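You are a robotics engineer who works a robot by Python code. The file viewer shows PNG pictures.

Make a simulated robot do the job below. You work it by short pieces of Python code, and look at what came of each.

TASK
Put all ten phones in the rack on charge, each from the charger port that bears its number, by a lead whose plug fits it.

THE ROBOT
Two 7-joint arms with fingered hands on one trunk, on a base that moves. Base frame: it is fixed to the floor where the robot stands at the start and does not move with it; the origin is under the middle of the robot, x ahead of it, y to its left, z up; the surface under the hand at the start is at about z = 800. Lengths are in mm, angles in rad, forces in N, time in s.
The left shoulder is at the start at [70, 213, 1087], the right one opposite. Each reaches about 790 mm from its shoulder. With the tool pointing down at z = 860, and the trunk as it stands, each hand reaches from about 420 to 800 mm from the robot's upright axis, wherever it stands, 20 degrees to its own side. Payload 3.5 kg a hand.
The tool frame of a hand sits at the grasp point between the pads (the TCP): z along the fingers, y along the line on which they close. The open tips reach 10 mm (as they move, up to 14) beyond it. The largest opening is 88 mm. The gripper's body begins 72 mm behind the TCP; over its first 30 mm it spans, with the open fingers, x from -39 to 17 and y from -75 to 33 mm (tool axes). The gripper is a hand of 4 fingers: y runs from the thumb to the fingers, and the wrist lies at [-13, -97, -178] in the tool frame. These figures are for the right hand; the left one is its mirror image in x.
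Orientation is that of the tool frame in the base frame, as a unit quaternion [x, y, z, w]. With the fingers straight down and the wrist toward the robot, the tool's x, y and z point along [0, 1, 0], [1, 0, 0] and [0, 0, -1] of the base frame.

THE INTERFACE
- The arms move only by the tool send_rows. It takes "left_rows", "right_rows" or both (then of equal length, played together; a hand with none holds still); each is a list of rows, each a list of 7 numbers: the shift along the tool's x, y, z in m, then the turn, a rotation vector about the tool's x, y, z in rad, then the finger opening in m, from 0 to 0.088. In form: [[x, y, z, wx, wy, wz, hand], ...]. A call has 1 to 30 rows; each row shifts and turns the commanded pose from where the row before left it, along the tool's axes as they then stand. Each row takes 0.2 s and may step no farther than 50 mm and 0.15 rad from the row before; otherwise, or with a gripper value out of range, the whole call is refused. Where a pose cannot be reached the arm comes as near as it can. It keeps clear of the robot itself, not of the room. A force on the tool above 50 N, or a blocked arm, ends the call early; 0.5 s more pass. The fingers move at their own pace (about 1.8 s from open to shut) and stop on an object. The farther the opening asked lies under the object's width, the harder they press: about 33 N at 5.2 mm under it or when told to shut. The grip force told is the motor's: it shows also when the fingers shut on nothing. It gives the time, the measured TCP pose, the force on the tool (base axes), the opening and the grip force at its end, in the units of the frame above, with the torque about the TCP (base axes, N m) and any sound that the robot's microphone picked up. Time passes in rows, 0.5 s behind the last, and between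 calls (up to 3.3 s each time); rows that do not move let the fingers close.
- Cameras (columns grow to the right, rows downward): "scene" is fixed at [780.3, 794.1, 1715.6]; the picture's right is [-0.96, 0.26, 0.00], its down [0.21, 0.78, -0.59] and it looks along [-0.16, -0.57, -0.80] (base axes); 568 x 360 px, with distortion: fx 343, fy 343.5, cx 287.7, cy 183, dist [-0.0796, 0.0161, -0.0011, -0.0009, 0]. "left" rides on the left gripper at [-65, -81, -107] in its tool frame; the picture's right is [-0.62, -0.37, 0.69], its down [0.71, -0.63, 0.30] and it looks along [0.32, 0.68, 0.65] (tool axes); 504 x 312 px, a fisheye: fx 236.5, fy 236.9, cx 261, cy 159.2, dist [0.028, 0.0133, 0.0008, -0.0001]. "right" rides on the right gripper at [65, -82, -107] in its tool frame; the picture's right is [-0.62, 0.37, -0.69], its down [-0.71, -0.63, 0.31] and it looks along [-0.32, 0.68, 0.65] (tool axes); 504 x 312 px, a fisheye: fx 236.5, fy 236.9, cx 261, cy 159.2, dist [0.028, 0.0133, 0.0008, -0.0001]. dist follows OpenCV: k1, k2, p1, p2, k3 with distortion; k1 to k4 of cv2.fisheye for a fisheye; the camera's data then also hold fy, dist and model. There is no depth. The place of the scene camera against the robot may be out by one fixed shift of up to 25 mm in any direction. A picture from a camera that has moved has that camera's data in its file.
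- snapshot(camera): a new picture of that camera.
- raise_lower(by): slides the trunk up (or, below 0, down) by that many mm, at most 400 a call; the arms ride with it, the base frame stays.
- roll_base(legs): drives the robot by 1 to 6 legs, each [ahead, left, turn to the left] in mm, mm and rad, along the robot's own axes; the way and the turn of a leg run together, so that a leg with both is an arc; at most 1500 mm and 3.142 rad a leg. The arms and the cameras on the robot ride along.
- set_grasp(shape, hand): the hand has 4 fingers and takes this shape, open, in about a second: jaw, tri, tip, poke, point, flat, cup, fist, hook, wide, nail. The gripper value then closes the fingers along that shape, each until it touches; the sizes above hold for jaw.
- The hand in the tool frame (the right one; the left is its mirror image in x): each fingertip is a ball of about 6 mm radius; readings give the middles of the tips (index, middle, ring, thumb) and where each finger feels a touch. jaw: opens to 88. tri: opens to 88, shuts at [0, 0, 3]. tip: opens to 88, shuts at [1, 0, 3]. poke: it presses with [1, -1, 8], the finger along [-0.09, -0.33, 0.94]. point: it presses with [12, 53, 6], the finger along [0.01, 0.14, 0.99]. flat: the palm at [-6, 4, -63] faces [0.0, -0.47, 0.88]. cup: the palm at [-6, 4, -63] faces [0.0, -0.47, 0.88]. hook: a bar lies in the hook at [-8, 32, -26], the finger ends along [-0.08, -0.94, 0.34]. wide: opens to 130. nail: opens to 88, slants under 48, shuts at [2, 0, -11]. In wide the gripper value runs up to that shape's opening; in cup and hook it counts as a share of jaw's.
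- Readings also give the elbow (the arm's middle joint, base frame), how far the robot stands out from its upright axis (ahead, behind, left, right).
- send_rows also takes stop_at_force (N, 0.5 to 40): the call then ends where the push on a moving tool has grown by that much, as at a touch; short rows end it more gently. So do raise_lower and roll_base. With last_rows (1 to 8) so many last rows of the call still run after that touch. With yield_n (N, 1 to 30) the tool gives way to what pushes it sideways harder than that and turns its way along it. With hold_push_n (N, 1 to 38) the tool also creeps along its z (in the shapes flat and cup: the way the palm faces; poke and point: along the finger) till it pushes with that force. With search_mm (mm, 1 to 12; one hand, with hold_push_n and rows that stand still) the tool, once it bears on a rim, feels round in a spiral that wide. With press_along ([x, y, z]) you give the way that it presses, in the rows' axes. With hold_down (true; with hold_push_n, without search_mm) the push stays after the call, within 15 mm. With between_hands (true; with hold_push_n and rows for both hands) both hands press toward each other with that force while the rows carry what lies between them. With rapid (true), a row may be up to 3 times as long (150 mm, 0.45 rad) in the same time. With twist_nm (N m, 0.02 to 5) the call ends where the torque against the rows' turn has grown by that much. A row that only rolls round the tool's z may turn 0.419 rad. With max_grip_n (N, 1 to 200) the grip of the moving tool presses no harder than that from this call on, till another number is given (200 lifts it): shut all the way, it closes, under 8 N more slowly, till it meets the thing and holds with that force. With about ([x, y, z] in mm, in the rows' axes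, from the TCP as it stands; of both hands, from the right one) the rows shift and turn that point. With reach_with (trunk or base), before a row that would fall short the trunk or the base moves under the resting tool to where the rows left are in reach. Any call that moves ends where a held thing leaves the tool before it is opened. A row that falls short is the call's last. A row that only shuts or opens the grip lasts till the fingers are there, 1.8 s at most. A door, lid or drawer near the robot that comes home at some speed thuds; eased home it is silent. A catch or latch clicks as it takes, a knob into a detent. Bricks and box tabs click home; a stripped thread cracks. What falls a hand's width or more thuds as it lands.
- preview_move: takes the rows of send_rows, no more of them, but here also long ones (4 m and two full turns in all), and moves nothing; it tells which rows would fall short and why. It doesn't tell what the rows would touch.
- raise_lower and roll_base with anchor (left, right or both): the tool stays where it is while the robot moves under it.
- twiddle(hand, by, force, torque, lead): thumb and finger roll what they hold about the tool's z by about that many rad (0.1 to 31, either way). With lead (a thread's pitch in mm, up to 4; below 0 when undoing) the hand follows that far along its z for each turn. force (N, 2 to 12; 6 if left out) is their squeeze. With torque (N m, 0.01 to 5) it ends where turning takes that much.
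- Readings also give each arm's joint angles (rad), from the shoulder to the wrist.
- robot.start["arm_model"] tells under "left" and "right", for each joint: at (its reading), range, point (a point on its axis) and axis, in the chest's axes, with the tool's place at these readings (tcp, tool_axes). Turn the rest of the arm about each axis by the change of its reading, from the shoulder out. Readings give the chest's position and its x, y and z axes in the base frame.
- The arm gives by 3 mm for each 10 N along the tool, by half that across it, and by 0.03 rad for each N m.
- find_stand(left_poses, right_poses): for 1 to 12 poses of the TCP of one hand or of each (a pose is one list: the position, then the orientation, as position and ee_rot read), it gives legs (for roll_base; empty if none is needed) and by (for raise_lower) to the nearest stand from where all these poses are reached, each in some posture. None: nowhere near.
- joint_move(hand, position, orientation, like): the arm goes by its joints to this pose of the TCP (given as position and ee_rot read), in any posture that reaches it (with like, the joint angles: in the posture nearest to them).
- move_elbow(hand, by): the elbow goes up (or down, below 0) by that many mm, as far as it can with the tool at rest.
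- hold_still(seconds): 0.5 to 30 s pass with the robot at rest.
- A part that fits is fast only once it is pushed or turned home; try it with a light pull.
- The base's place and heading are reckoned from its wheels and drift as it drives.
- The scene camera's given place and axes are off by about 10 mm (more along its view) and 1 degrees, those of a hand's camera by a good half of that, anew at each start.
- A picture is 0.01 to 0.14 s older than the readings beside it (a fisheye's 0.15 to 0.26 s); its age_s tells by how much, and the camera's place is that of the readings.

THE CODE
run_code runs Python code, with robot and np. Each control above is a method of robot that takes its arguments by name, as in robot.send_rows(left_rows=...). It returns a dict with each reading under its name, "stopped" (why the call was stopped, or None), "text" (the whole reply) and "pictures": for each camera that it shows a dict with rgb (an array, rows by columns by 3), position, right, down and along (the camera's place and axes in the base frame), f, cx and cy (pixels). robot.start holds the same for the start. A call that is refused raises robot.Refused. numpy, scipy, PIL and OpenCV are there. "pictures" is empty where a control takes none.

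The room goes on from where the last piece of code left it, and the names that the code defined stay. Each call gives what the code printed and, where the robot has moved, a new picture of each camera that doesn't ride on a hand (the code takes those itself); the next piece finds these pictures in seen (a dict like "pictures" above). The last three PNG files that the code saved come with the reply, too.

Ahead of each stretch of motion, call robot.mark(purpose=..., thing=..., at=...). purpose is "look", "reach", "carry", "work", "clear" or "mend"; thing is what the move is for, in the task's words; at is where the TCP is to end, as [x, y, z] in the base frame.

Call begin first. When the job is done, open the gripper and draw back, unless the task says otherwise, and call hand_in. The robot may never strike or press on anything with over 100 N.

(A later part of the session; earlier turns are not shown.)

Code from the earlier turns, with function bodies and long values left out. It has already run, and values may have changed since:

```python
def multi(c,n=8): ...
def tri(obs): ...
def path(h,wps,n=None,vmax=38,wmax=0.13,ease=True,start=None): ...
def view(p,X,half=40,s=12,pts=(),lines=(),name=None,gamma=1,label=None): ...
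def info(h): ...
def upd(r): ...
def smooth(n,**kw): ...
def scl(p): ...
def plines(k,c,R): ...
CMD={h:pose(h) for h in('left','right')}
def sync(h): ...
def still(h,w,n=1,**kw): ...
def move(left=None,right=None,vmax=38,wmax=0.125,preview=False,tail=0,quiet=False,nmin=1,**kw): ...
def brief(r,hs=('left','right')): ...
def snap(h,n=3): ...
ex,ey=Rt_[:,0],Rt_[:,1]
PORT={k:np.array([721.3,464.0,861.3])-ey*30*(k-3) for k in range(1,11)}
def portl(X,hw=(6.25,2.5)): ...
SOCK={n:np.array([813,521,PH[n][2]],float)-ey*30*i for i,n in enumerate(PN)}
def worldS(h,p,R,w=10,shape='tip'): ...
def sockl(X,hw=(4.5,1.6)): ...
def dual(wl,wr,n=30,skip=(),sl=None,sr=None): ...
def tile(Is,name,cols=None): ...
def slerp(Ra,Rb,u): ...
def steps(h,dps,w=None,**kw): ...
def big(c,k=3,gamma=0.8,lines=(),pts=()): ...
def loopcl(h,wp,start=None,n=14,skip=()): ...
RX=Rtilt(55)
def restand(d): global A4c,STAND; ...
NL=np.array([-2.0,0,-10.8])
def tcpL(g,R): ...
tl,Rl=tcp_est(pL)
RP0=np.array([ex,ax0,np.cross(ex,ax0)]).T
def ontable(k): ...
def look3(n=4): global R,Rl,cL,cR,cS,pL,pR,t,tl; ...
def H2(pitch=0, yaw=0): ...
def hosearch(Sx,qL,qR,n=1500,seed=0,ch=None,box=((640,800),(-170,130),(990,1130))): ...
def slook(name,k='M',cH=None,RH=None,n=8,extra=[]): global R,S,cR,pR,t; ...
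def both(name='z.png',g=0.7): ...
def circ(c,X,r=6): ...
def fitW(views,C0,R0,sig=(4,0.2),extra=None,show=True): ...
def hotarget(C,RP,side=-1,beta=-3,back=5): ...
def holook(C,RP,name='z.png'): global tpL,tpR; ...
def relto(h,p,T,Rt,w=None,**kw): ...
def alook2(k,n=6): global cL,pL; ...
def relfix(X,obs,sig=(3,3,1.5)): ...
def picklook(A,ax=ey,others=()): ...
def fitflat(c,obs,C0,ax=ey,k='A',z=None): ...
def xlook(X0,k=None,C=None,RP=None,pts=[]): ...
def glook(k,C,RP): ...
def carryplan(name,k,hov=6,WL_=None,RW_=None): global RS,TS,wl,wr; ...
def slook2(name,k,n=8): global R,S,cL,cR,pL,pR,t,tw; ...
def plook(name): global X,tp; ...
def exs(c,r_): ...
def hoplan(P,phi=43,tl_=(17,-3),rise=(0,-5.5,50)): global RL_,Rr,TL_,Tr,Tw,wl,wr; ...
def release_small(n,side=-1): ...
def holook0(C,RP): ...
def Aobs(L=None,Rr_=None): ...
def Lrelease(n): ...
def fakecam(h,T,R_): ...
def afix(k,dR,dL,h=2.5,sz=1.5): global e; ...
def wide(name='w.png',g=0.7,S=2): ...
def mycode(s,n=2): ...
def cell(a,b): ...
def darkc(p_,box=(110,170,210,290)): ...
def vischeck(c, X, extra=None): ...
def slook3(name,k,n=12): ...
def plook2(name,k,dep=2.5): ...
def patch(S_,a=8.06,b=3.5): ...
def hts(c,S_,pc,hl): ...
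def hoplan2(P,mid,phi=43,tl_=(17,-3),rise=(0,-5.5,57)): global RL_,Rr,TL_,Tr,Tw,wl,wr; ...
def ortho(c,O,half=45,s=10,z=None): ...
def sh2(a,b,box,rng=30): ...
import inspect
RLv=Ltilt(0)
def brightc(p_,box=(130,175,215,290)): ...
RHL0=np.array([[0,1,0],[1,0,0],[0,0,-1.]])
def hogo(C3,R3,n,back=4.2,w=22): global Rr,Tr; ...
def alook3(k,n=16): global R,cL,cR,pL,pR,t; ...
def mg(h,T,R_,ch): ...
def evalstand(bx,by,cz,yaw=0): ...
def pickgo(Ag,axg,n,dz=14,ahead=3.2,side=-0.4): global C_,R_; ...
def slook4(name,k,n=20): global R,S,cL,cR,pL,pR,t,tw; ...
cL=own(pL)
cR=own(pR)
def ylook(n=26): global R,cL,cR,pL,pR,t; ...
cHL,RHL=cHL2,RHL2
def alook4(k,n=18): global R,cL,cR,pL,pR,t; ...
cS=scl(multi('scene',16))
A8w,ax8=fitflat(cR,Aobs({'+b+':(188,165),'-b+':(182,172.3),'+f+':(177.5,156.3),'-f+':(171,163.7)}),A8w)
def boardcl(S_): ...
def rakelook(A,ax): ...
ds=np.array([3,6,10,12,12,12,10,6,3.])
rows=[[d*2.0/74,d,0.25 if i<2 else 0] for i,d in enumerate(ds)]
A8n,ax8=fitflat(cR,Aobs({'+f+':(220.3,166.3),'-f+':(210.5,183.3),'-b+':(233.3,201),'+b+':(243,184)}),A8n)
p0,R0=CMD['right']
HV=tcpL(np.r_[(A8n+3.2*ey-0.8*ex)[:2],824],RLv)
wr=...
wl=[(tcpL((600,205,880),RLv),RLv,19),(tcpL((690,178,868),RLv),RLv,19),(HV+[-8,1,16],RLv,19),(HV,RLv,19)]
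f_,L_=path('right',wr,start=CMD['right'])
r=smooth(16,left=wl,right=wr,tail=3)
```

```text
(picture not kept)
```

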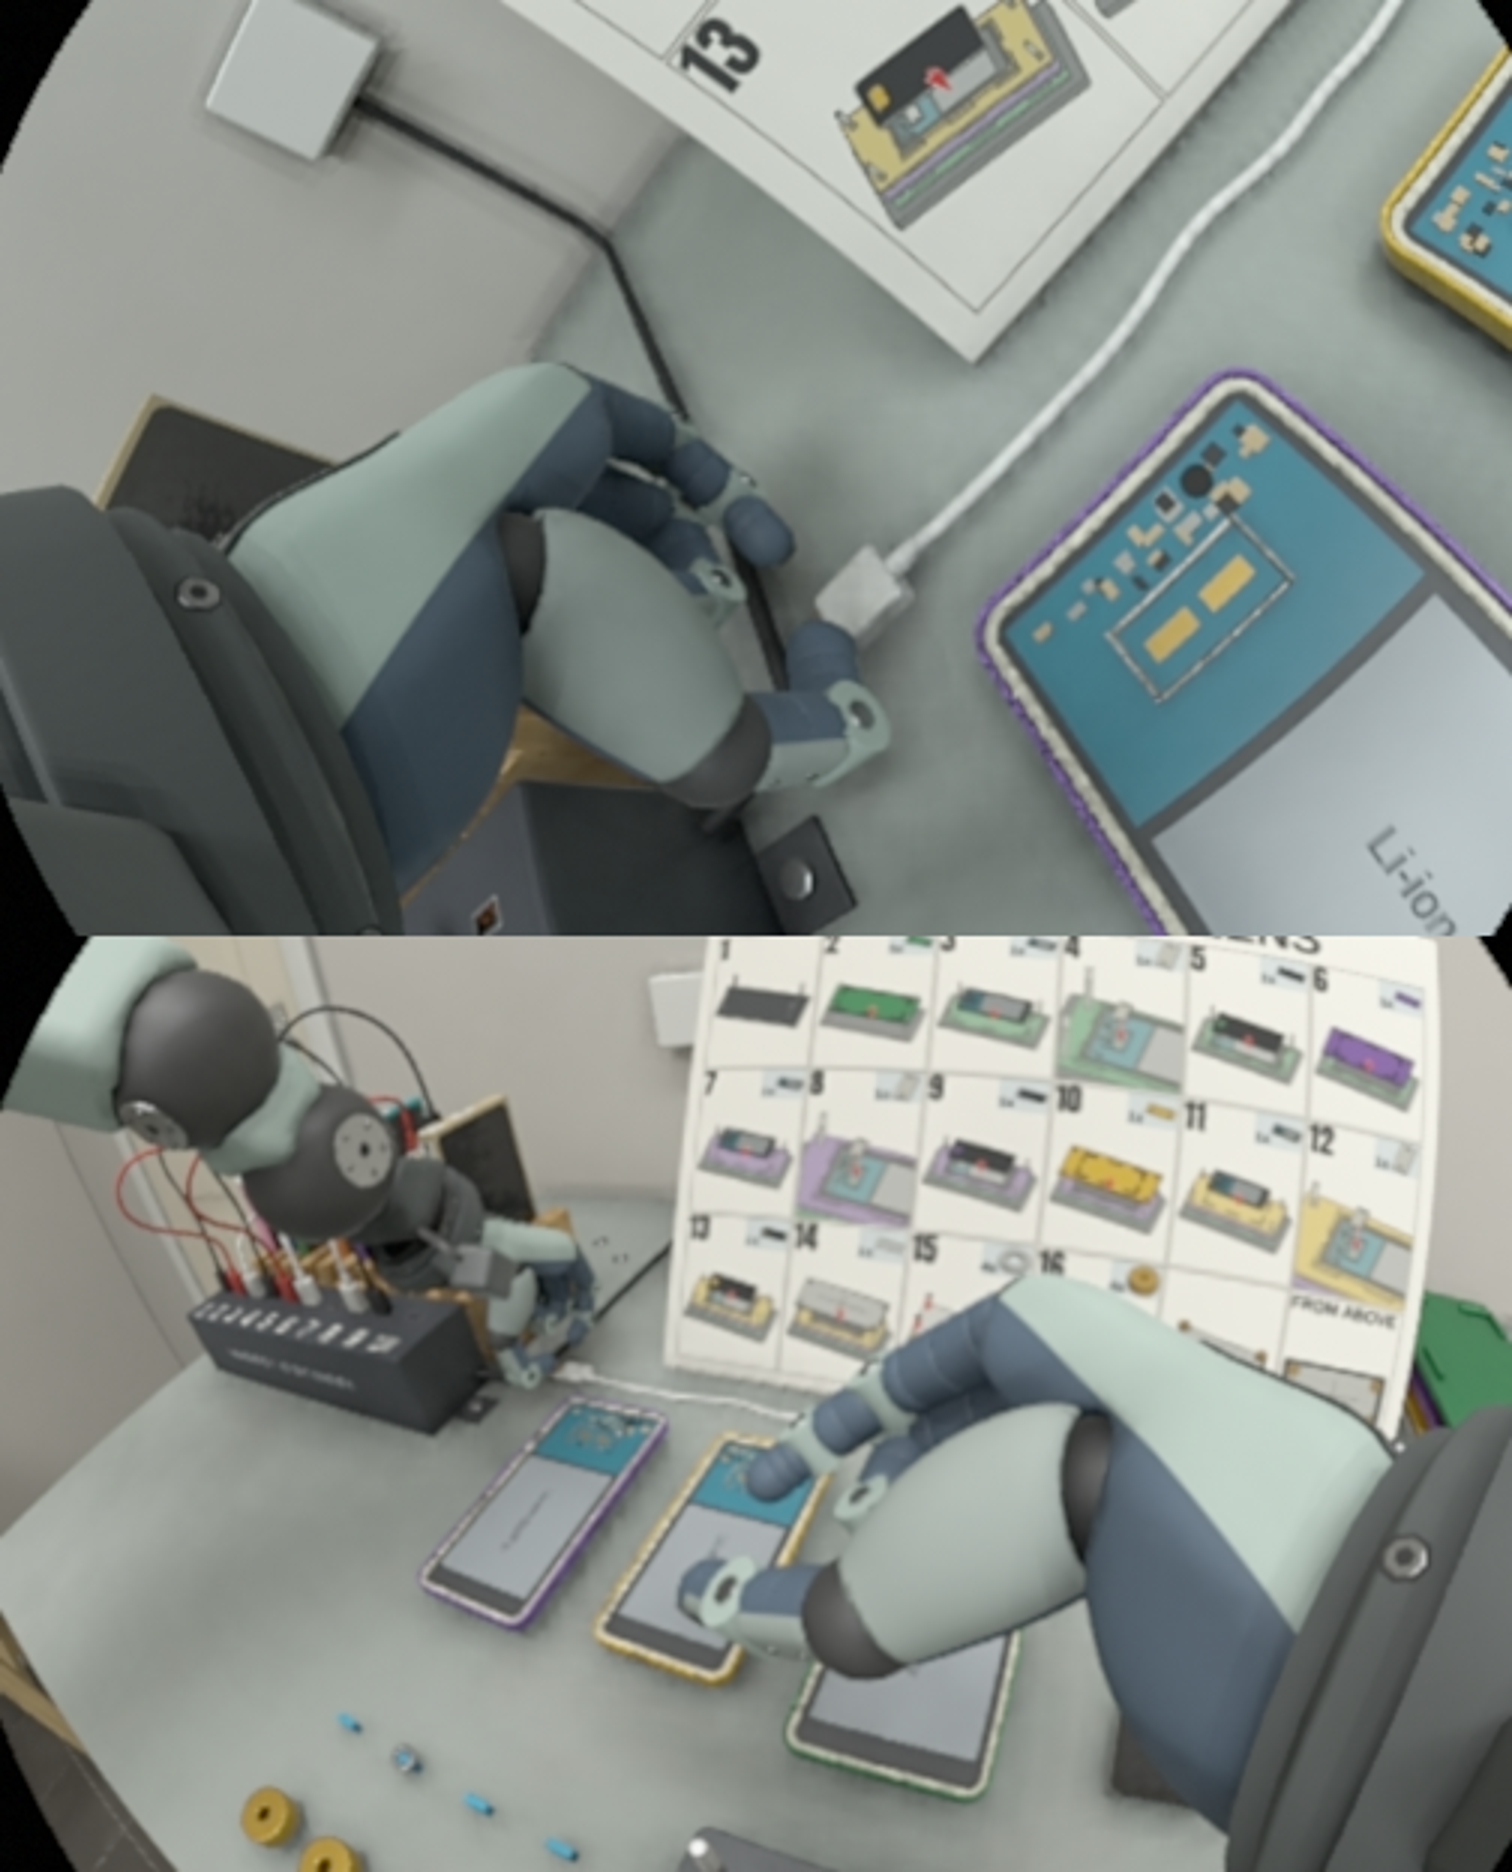

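```python
A8g,ax8g=fitflat(cL,Aobs({'+b+':(288.7,180.3),'-b+':(299.5,197.3),'-b-':(305,197.5),'+f+':(270.7,199.3)}),A8n)
pickgo(A8g,ax8g,10,dz=13)
```

```text
C [745.  164.5 803. ] yaw 1.8 res [-0.   0.7 -0.6 -1.  -0.4  0.7  1.1 -0.3]
pinch in plug [-1.4  4.3 21.7]
yaw 1.5
[ 1.03 -1.14  0.  ]
t 1085.6 stopped=stopped in row 1 (left hand): the force on the tool changed by as much as was asked; the commanded pose now lies on the row's line, as far along as the tool got
 left p=[744.1, 171.7, 797.4] F=[1.0, -0.1, 0.7] w=20.5 g=0.1 q=[ 1.69 -0.17  0.57  1.06  0.56  0.11 -0.12]
   touch [[-5.3, 12.5, -4.2], None, None, None]
  err left [-2.5  2.2  6.2] [ 0.1 -0.1  0. ]
  tips [[-2.2, 15.9, -9.8], [-1.9, -16.5, -11.2]] mid [743.7 169.6 807.9] touch [[-5.3, 12.5, -4.2], None, None, None]
[744.1, 171.7, 797.4] stopped in row 1 (left hand): the force on the tool changed by as much as was asked; the commanded pose now lies on the row's line, as far along as the tool got
tips [array([761.1, 169.1, 806.6]), array([728.7, 170. , 808. ])]
at 1086 s; pictures: scene, z.png
```

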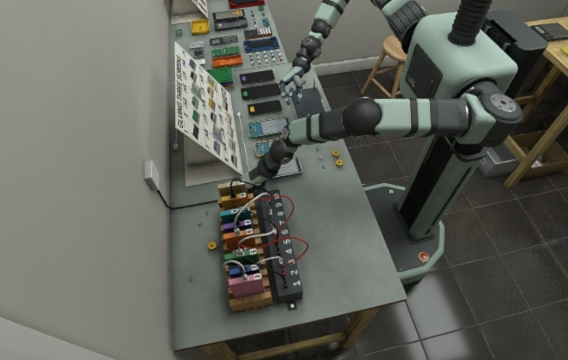

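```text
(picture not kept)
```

```python
r=still('left',0,5,hold_push_n=3,max_grip_n=6);brief(r,['left']);info('left')
if r['left_width']>8:
    robot.mark(purpose='carry',thing='white lead (for phone 10)',at=[743,170,818])
    r=steps('left',[[-0.3,0,4],[-0.3,0,8],[-0.3,-1,8],[0,0,0],[0,0,0],[0,0,0]],0,max_grip_n=7)
look3(6);tile([view(cL,(262,195),40,12,gamma=0.7,lines=plines('A',tl+Rl@cHL,Rl@RHL)),big(cR,2)],'z.png',2)
```

```text
t 1088.0 stopped=None
 left p=[744.9, 170.0, 794.4] F=[-0.68, 0.1, 3.2] w=12.1 g=6.2 q=[ 1.68 -0.18  0.56  1.06  0.56  0.11 -0.12]
   touch [[-1.8, 6.3, -6.6], None, None, [-2.0, -9.7, -11.4]]
  tips [[-3.0, 11.1, -10.5], [-2.1, -14.1, -12.0]] mid [743.3 167.4 805.6] touch [[-1.8, 6.3, -6.6], None, None, [-2.0, -9.7, -11.4]]
t 1089.3 stopped=None
 left p=[743.6, 169.4, 812.7] F=[0.04, -0.39, 0.44] w=10.6 g=7.0 q=[ 1.74 -0.16  0.58  1.12  0.58  0.1  -0.1 ]
   touch [[-2.3, 6.7, -8.5], None, None, [-1.7, -9.4, -10.5]]
  tips [[-1.8, 11.2, -9.8], [-2.3, -13.1, -11.5]] mid [742.6 167.3 823.3] touch [[-2.3, 6.7, -8.5], None, None, [-1.7, -9.4, -10.5]]
at 1089 s; pictures: scene, z.png
```

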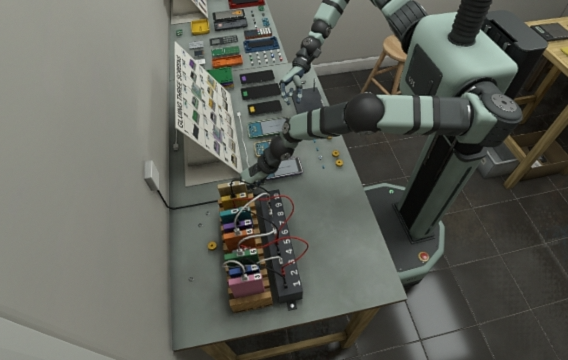

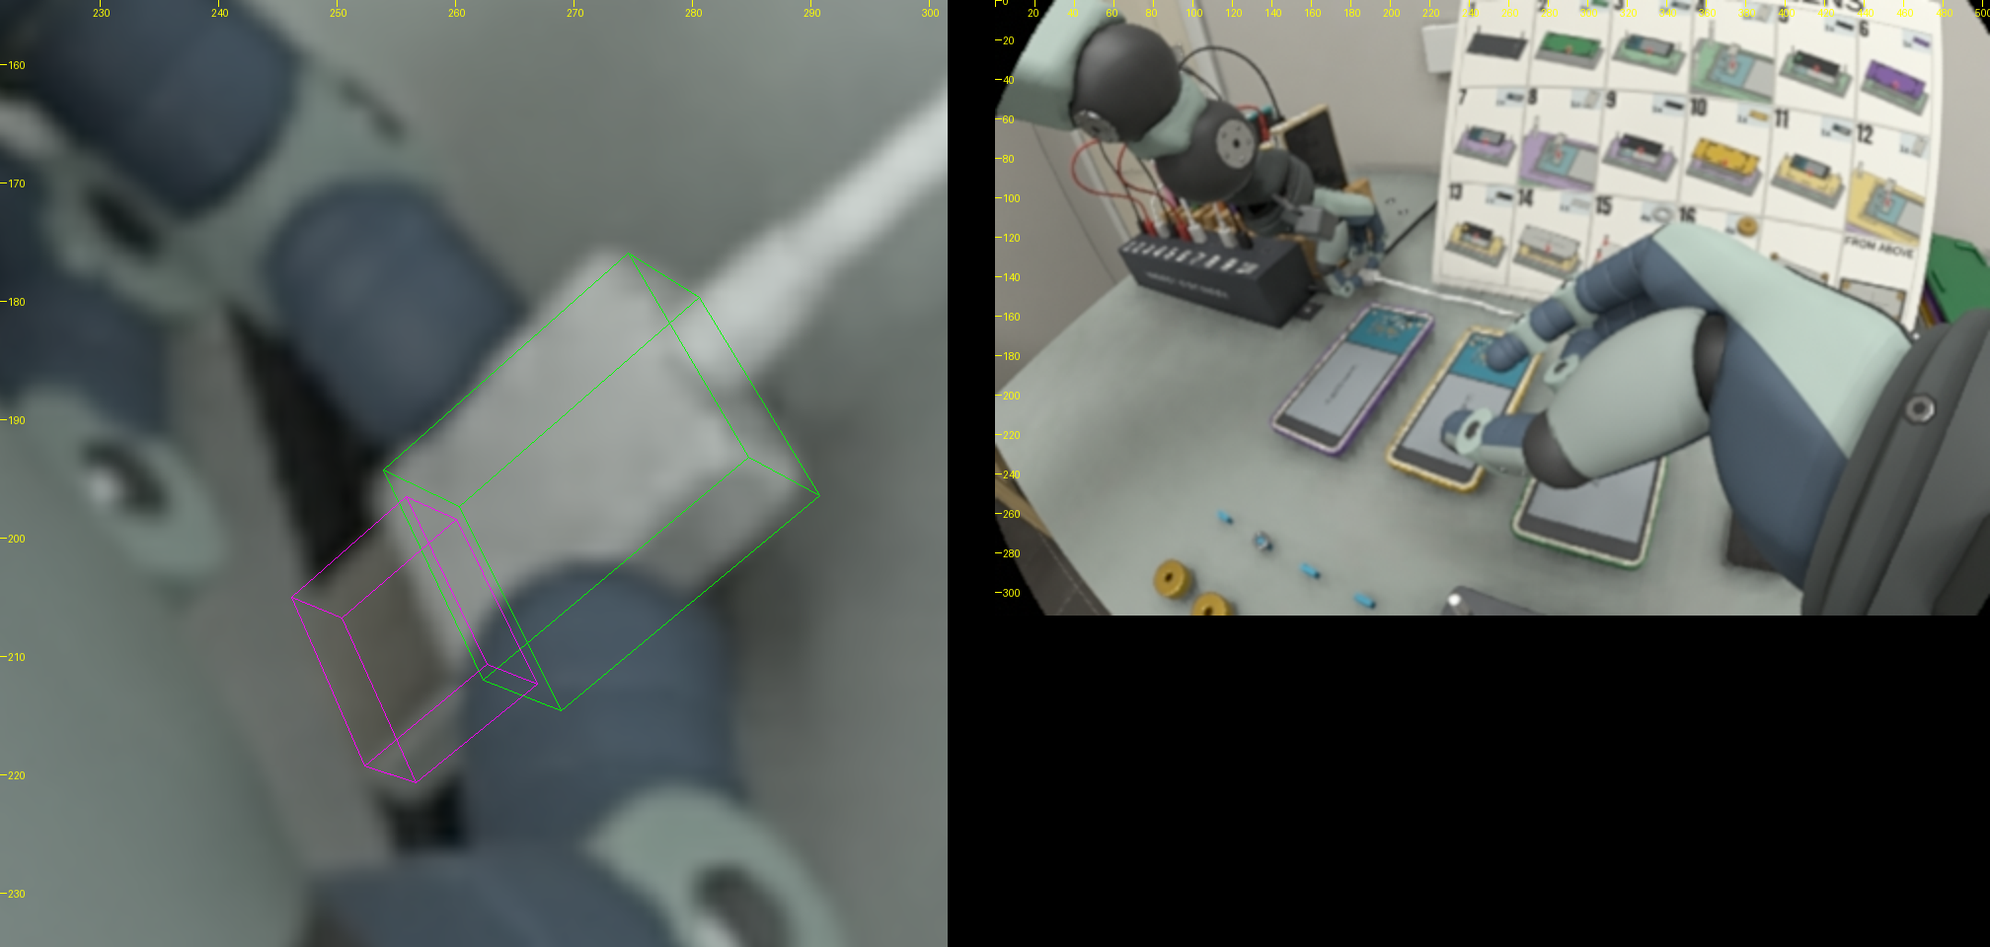

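```python
cHL=np.array([-4.6,-0.8,-7.6]);RHL=RHL0.copy()
pl0,Rl0=CMD['left']
wl=[(tcpL([742,160,900],RLv),RLv,0),(tcpL([739,138,1020],RLv),RLv,0),(tcpL([736,115,1120],RLv),RLv,0),(tcpL([722,112,1172],RLv),RLv,0),(tcpL([640,128,1180],RLv),RLv,0),(tcpL([552,152,1178],RLv),RLv,0)]
wr=[(CMD['right'][0]+[0,-2,-3],RX,20)]
dual(wl,wr,skip=('board','board2','table'))
tx=move(left=wl,preview=True,nmin=30)
```

```text
mutual 147 at 1; dist [315. 294. 279. 273. 276. 288. 307. 319. 308. 304. 309.]
  left clear 24.7 ('rack', 0.0) ikerr 0.0 margin 0.15 [ 2.75  0.12  1.13  1.89  1.03 -0.38  0.17]
  right clear 297.2 ('charger', 0.0) ikerr 0.0 margin 0.36 [ 2.41  1.25  0.03  2.14 -0.25 -0.07 -0.61]
30 every row is in reach
left fingertips at the last pose, as now bent (base frame): [[564.0, 154.0, 1177.0], [551.0, 164.0, 1217.0], [550.0, 178.0, 1222.0], [540.0, 155.0, 1178.0]]
at 1089 s; pictures: scene
```

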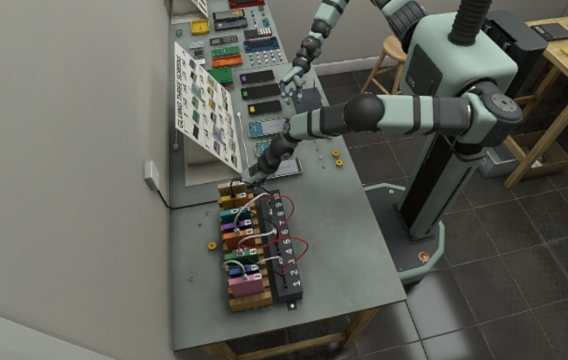

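```python
robot.mark(purpose='carry',thing='white lead (for phone 7), by its large plug',at=[552,154,1167])
r=smooth(29,left=wl,tail=1);info('left');print(r.get('heard'))
look3(1);wide()
```

```text
t 1095.5 stopped=None
 left p=[551.5, 155.5, 1167.2] F=[-0.1, 0.0, 0.5] w=11.2 g=6.3 q=[ 2.76  0.12  1.12  1.9   1.01 -0.39  0.18]
   touch [[-0.7, 6.8, -9.2], None, None, [-2.0, -8.6, -10.1]]
  err left [-0.6  1.5  0. ] [-0.3  0.3 -0. ]
  tips [[-1.8, 11.2, -9.8], [-1.5, -13.5, -11.2]] mid [ 550.3  154.  1177.7] touch [[-0.7, 6.8, -9.2], None, None, [-2.0, -8.6, -10.1]]
None
at 1100 s; pictures: scene, w.png
```

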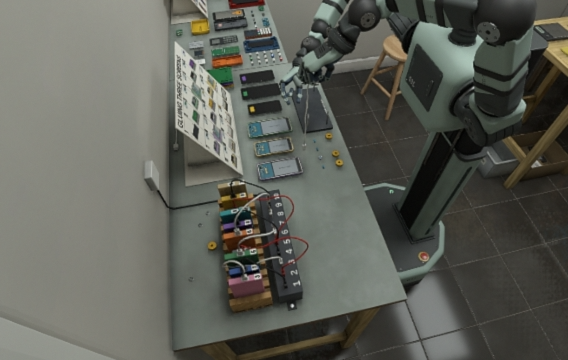

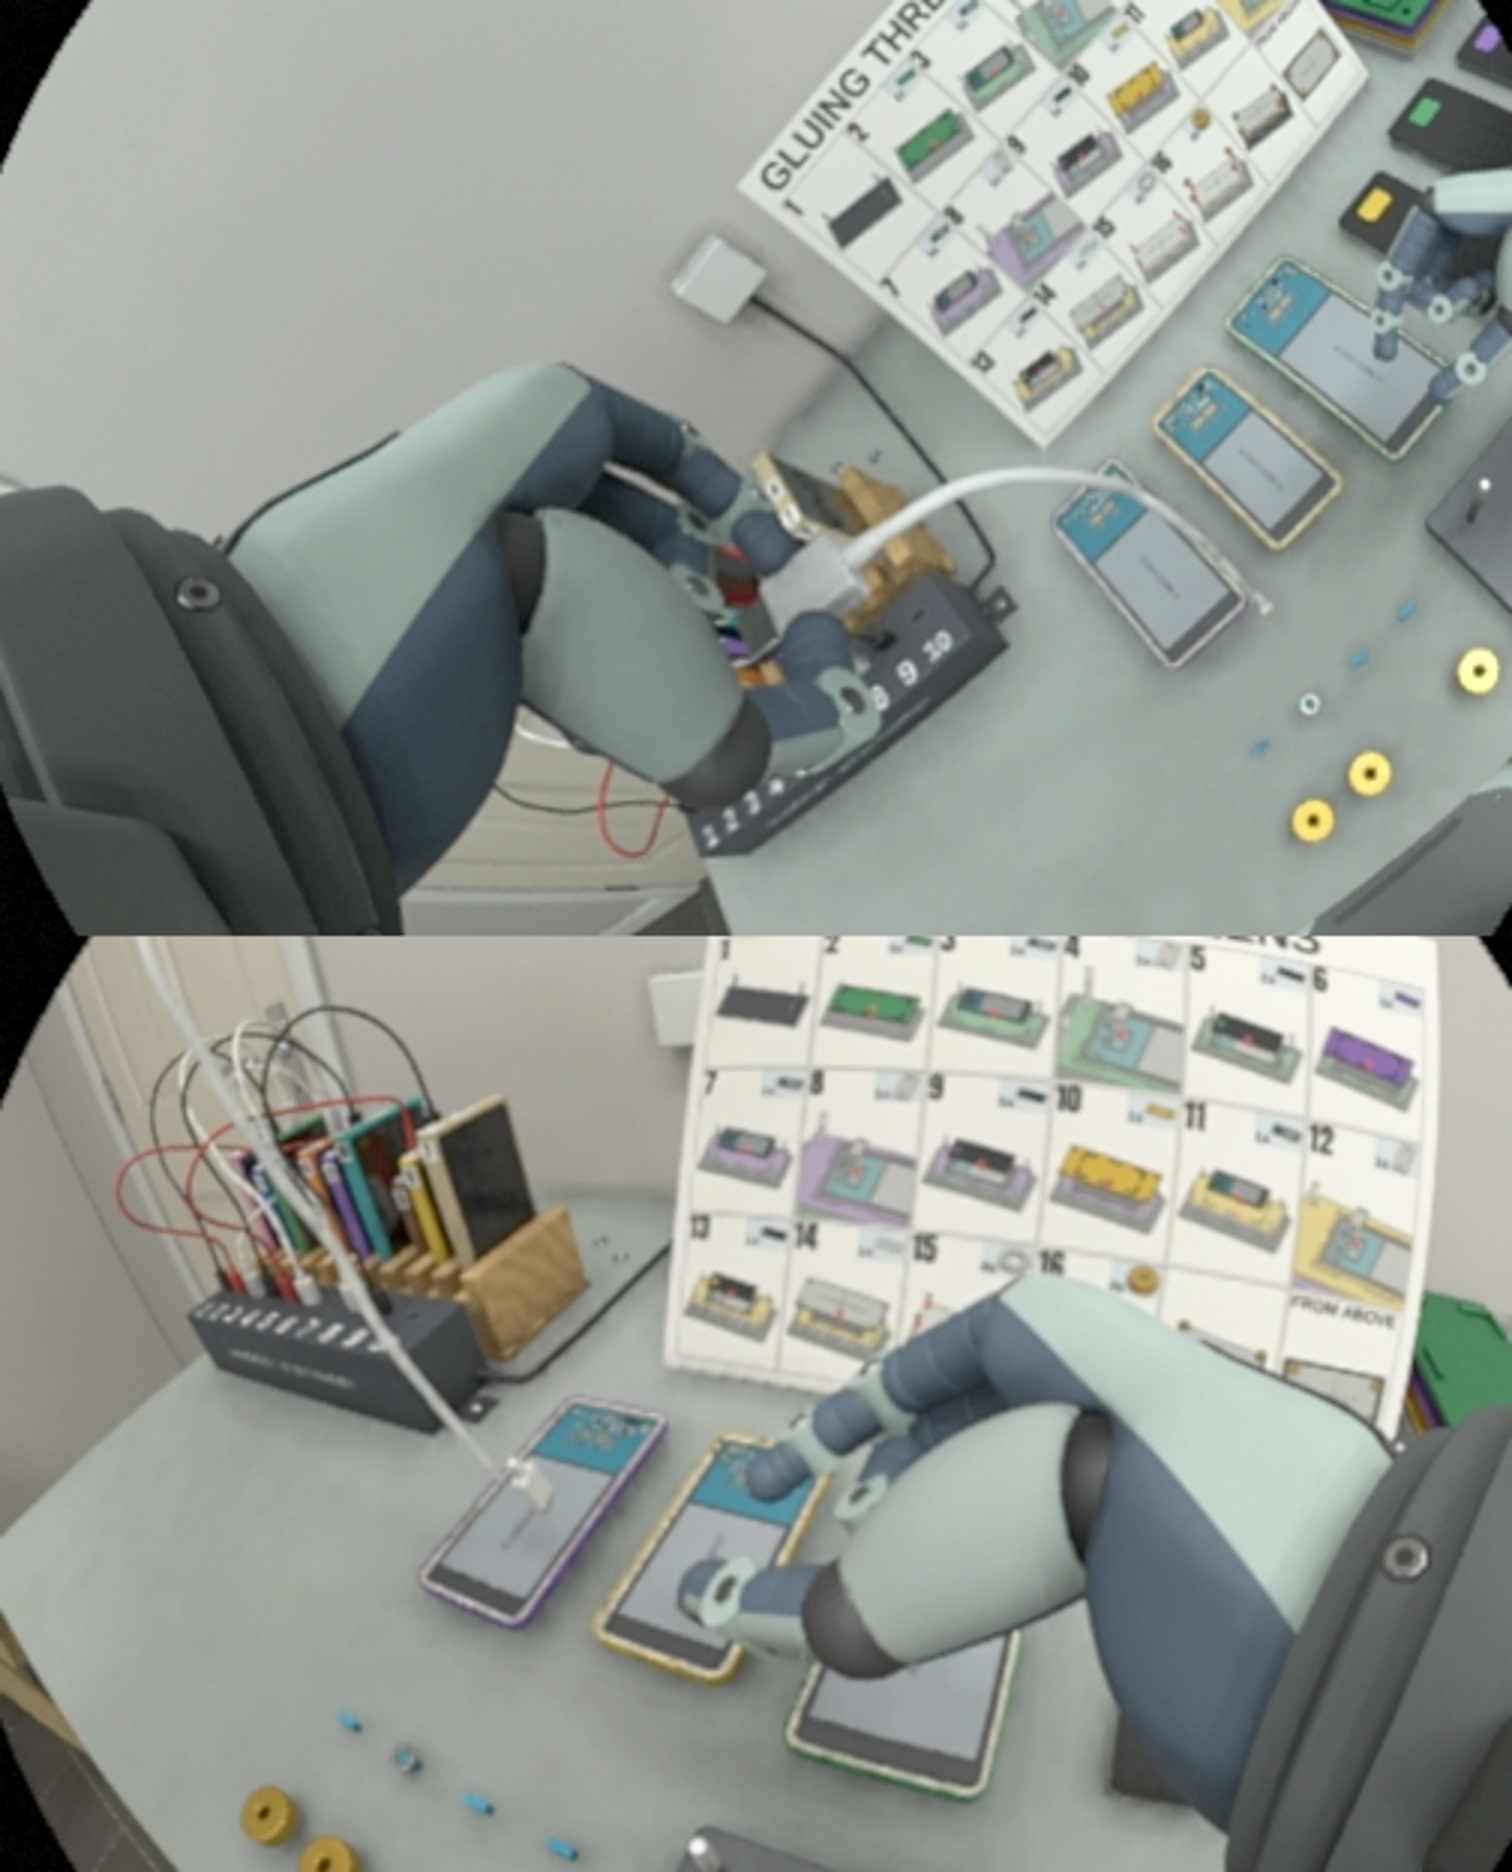

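```python
for by in(330,360,385,407):
    o=evalstand(121,by,1164);ch=(np.array([121,by,1164.]),np.eye(3))
    print(by,{k:(tuple(map(float,v)) if isinstance(v,tuple) else float(v)) for k,v in o.items() if k in('tan','teal','p','lift','X')})
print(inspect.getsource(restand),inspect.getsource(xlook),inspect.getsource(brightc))
```

```text
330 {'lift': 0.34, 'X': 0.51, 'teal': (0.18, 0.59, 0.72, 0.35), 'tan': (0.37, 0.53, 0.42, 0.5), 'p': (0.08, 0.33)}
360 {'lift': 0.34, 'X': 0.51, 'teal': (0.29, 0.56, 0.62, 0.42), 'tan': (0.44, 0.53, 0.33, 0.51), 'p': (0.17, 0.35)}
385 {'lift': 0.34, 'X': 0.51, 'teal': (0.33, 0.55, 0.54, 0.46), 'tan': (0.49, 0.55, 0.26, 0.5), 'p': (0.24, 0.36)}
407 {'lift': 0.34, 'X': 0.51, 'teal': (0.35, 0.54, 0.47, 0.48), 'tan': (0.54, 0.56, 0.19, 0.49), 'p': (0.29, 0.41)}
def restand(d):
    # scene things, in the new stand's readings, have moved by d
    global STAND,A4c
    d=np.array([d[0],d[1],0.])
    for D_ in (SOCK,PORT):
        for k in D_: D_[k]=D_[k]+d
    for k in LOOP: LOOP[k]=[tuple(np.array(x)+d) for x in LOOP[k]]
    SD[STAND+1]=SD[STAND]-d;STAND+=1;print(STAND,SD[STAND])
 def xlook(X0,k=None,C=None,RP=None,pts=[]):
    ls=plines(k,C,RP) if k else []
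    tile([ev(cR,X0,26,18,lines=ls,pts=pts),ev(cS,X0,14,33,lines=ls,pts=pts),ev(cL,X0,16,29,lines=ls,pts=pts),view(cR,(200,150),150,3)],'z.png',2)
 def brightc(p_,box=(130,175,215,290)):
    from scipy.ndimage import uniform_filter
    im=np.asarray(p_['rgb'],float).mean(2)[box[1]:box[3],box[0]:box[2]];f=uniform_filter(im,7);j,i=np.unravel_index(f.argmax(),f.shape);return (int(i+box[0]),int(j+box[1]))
at 1100 s; pictures: none, as the robot has not moved
```

```python
robot.mark(purpose='carry',thing='white lead to phone 7',at=[552,385,1167])
r=upd(robot.roll_base(legs=[[0,230,0]]));brief(r);print(r['robot x, y, heading'],r['chest position'],r.get('heard'));sync('left');sync('right')
out=[]
for i in range(16):
    p_=snap('right',1);out.append(brightc(p_,(110,160,215,260)))
print(out)
look3(3);info('left')
X0=np.array([552,315,850.])
ls=[portl(PORT[k]) for k in(7,10)]+[sockl(SOCK[n]) for n in('teal','tan')]
tile([view(cR,(270,90),80,6,gamma=0.8,lines=ls),view(cL,PORT[9]+[40,0,40],60,8,gamma=0.8,lines=ls),view(cR,X0,40,12,gamma=0.9),view(cS,X0,30,16,gamma=0.9)],'z.png',2)
```

```text
t 1102.2 stopped=None
 left p=[554.1, 392.2, 1166.5] F=[0.6, 0.3, -0.2] w=11.1 g=6.8 q=[ 2.76  0.12  1.12  1.89  1.01 -0.4   0.18]
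   touch [[-1.4, 7.2, -9.5], None, None, [-1.4, -8.6, -11.6]]
 right p=[555.0, 187.7, 941.4] F=[-0.4, -0.9, -0.5] w=18.2 g=0.2 q=[ 2.47  1.25 -0.    2.16 -0.23 -0.06 -0.6 ]
[119.0, 402.0, -0.015] [122.6, 397.2, 1164.9] None
[(110, 207), (121, 212), (127, 215), (131, 216), (134, 217), (137, 217), (139, 218), (140, 219), (141, 218), (141, 218), (141, 218), (141, 218), (141, 218), (141, 218), (141, 218), (141, 218)]
  tips [[-1.8, 11.2, -9.8], [-1.5, -13.5, -11.2]] mid [ 552.9  390.7 1177. ] touch [[-1.4, 7.2, -9.5], None, None, [-1.4, -8.6, -11.6]]
at 1106 s; pictures: scene, z.png
```

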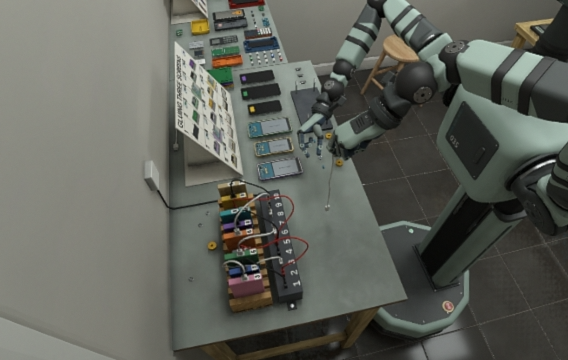

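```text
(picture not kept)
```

```python
cS=scl(multi('scene',6))
X,e=tri([(cR,(144,223.2)),(cS,(326.8,208.1))]);print(X,e)
pl0,Rl0=CMD['left'];P0=pl0+Rl0@NL;print(P0)
zt=P0[2]-(X[2]-815.5)
wl=[(tcpL([553,P0[1]+2,zt+8],RLv),RLv,0),(tcpL([553,P0[1]-3,zt-2.5],RLv),RLv,0),(tcpL([553,P0[1]-29,zt-7.5],RLv),RLv,0),(tcpL([553,P0[1]-72,zt-22.5],RLv),RLv,0)]
wr=[(np.array([X[0],X[1]-72,852.]),RX,20)]
print([w[0].round() for w in wl]);dual(wl,wr)
robot.mark(purpose='reach',thing='small plug of the white lead (for phone 7)',at=[round(X[0]),round(X[1]-7),817])
r=smooth(15,left=wl,right=wr,tail=3);info('left')
look3(6);X0=np.array([X[0]-1,X[1]-2,812.]);xlook(X0)
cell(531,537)
```

```text
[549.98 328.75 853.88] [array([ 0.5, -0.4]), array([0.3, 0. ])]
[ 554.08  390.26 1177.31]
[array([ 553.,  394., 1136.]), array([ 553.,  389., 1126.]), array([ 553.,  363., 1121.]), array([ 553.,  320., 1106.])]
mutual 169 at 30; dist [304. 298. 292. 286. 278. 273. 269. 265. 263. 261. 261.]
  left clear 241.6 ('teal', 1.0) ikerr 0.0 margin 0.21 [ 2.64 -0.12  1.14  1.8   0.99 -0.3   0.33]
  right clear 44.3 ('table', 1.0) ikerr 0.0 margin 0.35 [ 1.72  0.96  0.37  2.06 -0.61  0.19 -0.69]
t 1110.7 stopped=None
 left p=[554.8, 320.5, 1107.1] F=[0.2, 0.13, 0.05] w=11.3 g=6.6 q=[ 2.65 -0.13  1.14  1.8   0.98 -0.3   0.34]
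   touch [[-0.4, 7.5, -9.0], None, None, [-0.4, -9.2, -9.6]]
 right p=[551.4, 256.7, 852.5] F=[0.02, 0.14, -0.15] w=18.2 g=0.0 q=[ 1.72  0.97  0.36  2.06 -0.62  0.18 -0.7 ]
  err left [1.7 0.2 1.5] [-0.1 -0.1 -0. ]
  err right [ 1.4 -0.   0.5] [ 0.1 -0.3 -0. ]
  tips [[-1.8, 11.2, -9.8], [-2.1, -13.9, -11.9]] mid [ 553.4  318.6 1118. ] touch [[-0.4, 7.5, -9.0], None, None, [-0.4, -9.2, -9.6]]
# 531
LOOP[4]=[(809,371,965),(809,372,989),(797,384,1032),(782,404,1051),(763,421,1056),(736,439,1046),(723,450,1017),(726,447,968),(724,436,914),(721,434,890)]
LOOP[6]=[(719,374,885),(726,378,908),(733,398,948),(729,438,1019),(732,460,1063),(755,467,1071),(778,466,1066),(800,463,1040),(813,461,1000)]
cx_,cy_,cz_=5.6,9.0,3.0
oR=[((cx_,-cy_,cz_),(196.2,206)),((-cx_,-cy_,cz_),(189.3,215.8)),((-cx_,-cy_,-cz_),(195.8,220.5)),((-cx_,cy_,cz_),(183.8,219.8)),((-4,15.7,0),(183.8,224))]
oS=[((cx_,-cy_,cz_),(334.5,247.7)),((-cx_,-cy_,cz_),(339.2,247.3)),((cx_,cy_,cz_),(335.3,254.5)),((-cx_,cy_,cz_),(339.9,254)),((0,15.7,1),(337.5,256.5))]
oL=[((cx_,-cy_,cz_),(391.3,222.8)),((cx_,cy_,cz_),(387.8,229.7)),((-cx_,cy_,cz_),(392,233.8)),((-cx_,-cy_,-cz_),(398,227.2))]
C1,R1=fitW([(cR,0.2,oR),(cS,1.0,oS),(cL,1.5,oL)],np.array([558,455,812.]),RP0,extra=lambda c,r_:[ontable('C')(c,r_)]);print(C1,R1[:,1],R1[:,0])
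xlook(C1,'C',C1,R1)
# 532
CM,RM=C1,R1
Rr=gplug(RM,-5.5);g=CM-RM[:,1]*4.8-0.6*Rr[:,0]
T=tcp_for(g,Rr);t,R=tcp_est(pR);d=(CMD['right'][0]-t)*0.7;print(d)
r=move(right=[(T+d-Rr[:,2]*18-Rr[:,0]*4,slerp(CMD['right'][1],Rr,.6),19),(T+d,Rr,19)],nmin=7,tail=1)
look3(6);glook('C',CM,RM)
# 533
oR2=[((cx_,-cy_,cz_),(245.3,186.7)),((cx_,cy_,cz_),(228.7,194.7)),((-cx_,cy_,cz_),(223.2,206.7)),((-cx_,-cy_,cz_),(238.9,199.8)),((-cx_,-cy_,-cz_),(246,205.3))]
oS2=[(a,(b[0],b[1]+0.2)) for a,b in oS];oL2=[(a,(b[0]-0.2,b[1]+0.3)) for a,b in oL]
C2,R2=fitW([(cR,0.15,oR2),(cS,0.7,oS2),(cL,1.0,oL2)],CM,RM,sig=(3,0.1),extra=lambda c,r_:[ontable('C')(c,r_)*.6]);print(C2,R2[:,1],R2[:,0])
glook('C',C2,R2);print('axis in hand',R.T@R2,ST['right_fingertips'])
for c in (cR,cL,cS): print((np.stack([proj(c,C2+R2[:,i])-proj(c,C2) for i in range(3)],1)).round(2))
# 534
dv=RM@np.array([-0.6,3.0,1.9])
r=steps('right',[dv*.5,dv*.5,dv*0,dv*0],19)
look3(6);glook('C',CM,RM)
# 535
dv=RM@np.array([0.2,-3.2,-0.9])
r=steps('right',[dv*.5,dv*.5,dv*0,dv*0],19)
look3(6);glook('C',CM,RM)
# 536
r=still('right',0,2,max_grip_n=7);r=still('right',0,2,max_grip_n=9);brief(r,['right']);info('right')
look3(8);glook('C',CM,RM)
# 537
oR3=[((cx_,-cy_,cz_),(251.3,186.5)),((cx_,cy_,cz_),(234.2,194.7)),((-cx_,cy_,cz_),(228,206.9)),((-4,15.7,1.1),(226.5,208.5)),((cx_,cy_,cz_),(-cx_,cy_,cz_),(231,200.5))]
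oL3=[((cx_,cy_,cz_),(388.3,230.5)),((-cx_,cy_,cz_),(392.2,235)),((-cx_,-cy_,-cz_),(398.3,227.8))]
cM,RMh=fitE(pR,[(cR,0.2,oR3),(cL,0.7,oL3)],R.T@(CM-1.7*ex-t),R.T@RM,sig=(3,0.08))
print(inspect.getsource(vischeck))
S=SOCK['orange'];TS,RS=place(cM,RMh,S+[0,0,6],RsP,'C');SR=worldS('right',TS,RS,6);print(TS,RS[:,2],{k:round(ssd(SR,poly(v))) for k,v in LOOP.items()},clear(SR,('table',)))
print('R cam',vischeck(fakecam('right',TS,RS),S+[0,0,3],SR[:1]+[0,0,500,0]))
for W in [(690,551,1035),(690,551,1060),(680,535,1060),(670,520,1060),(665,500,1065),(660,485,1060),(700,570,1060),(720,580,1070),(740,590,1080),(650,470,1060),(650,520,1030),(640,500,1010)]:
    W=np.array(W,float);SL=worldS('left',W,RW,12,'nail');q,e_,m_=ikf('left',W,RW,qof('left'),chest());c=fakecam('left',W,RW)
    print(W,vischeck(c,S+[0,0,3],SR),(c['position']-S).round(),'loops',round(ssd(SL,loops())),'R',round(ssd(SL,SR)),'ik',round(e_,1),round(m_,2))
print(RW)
at 1111 s; pictures: scene, z.png
```

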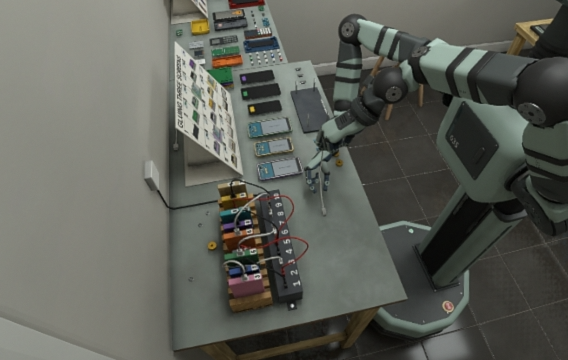

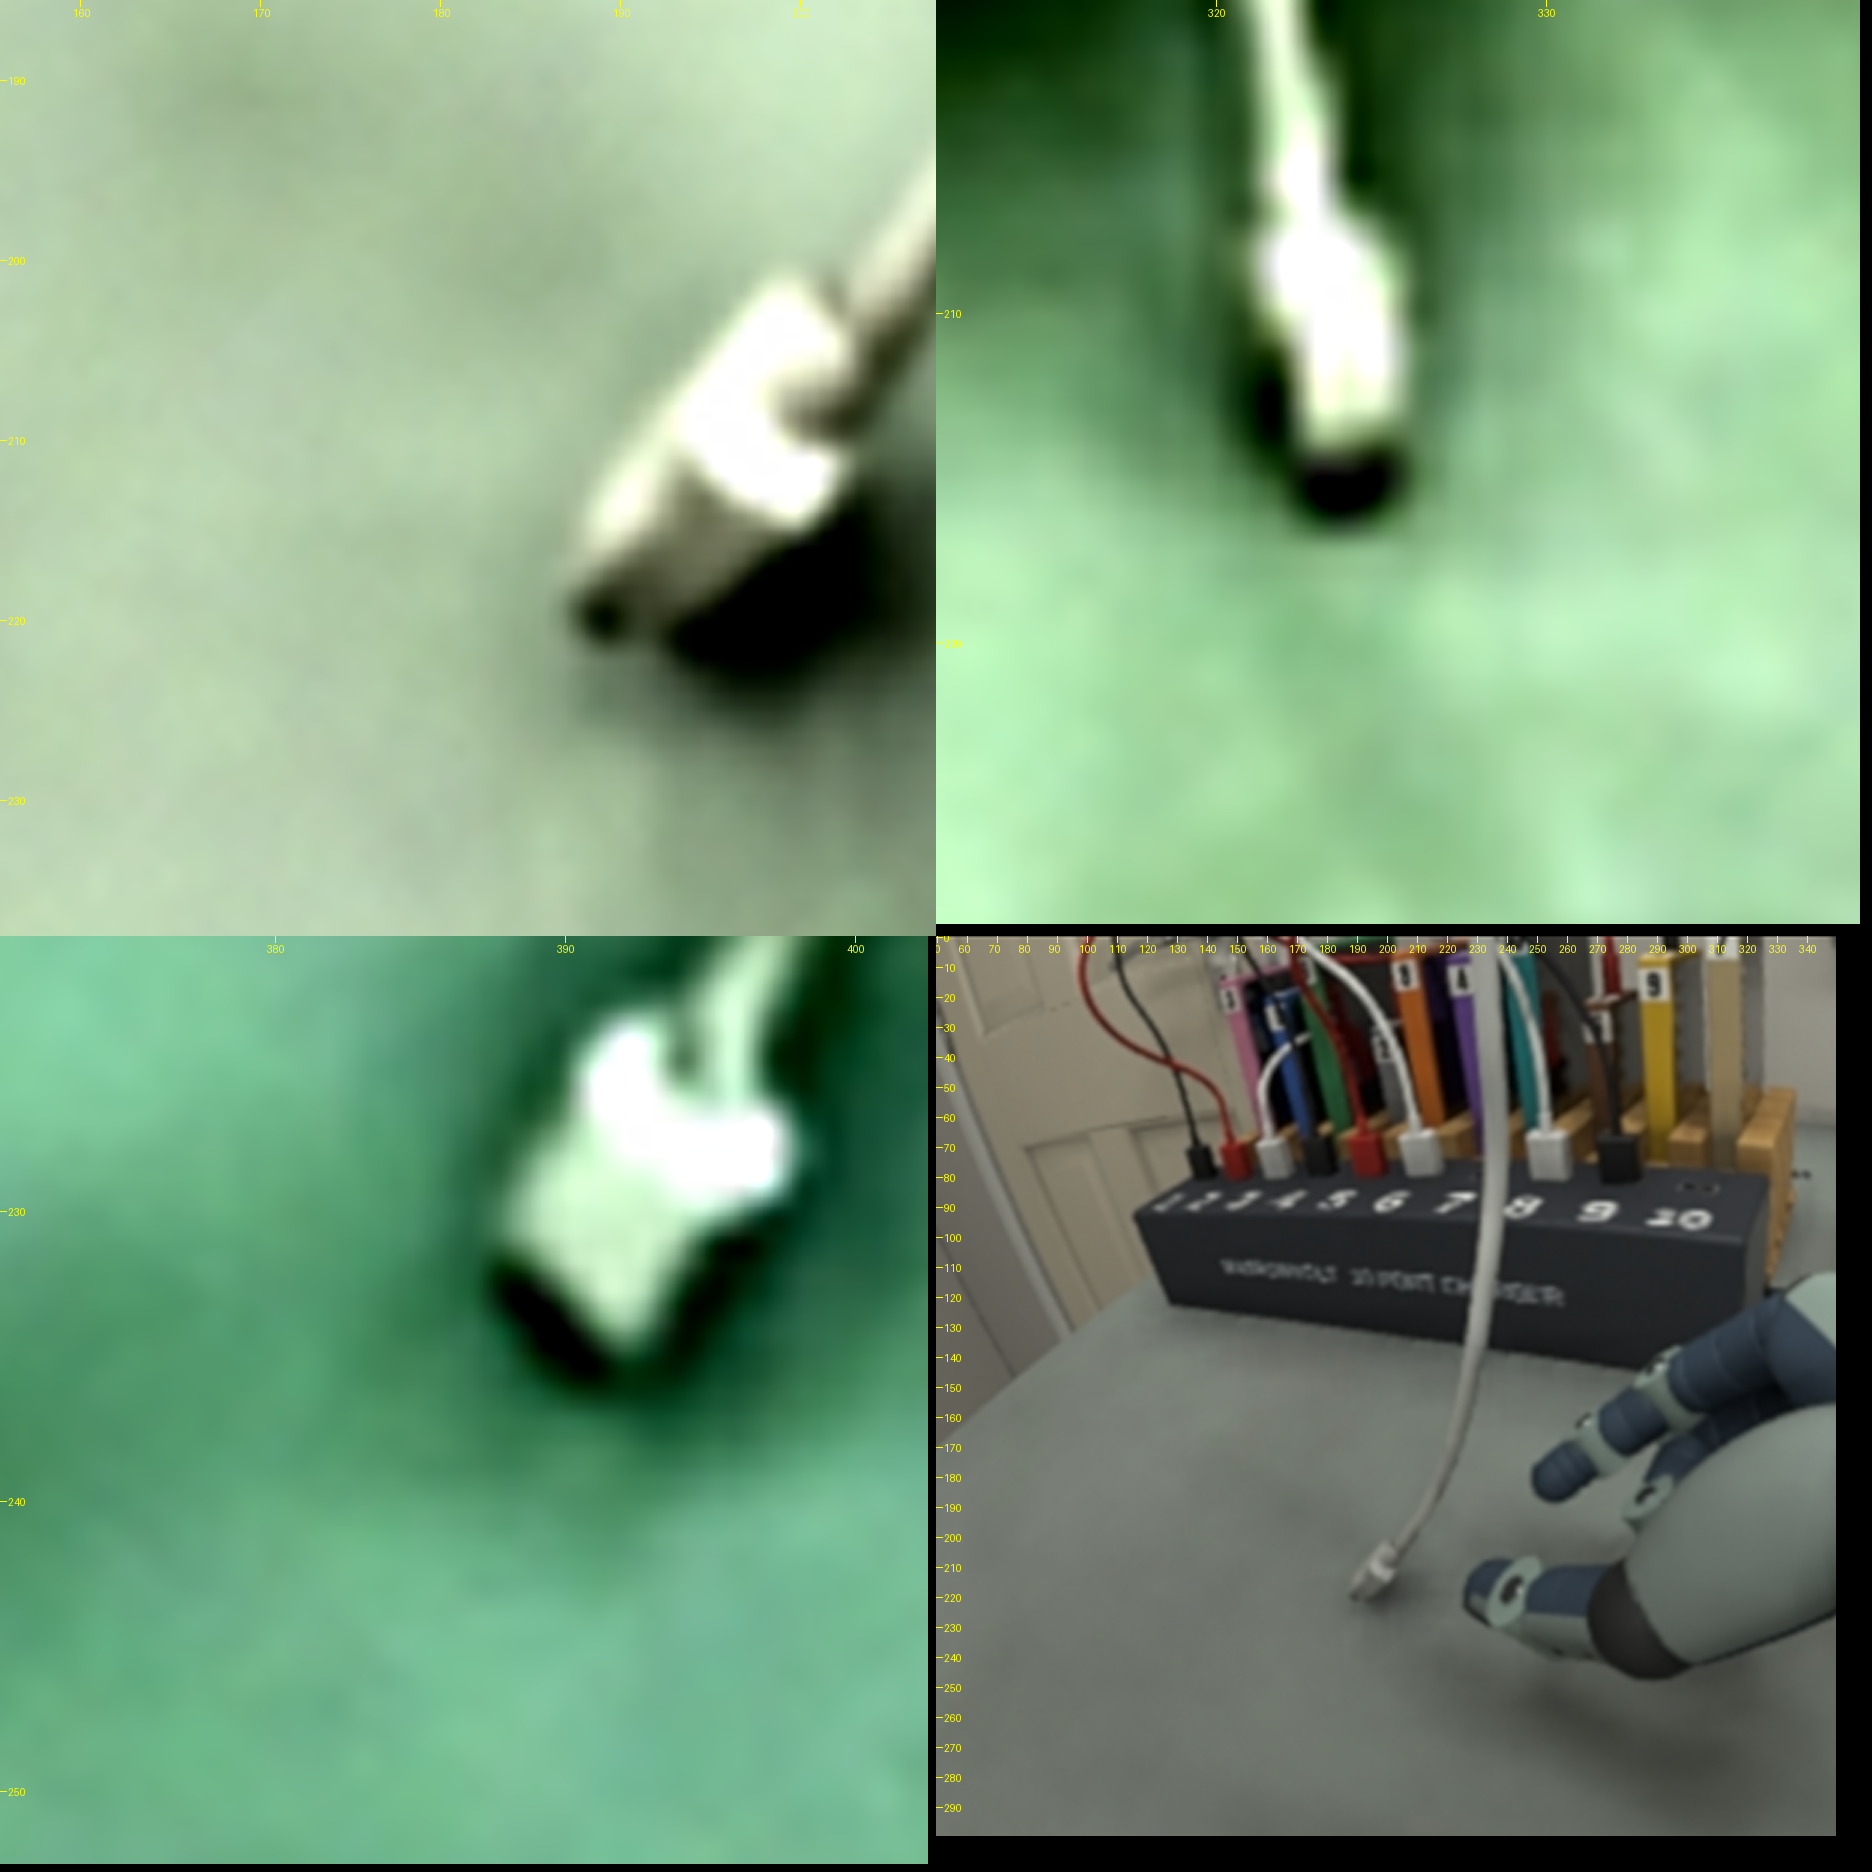

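```python
cx_,cy_,cz_=5.6,9.0,3.0
oR=[((cx_,-cy_,cz_),(199.3,200.3)),((-cx_,-cy_,cz_),(192.8,210.7)),((-cx_,-cy_,-cz_),(199.8,215.5)),((-cx_,cy_,cz_),(187.3,217)),((-4,15.7,0),(188.5,220.3))]
oS=[((cx_,-cy_,cz_),(321,207.7)),((-cx_,-cy_,cz_),(325.3,207.3)),((cx_,cy_,cz_),(321.9,214.4)),((-cx_,cy_,cz_),(326,213.8)),((0,15.7,1),(324,215.8))]
oL=[((cx_,-cy_,cz_),(391.6,223.2)),((cx_,cy_,cz_),(387.5,230.3)),((-cx_,cy_,cz_),(392.2,235.2)),((-cx_,-cy_,-cz_),(398.3,228))]
C1,R1=fitW([(cR,0.2,oR),(cS,1.0,oS),(cL,1.5,oL)],np.array([553,322,812.]),RP0,extra=lambda c,r_:[ontable('C')(c,r_)]);print(C1,R1[:,1],R1[:,0])
xlook(C1,'C',C1,R1)
```

```text
res [ 0.4  0.4  0.5  0.2 -0.5 -0.4 -0.3  0.2 -0.  -0.4  0.4  0.8 -0.4  0.4  0.3 -0.3 -0.3 -0.5  0.  -0.3 -0.4  1.3  0.5 -0.4 -0.1 -0.5 -0.2 -0.3] offs [-0.  -0.  -0.1 -0.7  2.  -0.9] 
 d(local) [ 0.8 -6.3 -5.1] rot(local) [-4.1 -2.7  1.2]
[553.53 313.9  812.82] [ 0.01  0.65 -0.76] [1.   0.01 0.02]
at 1111 s; pictures: z.png
```

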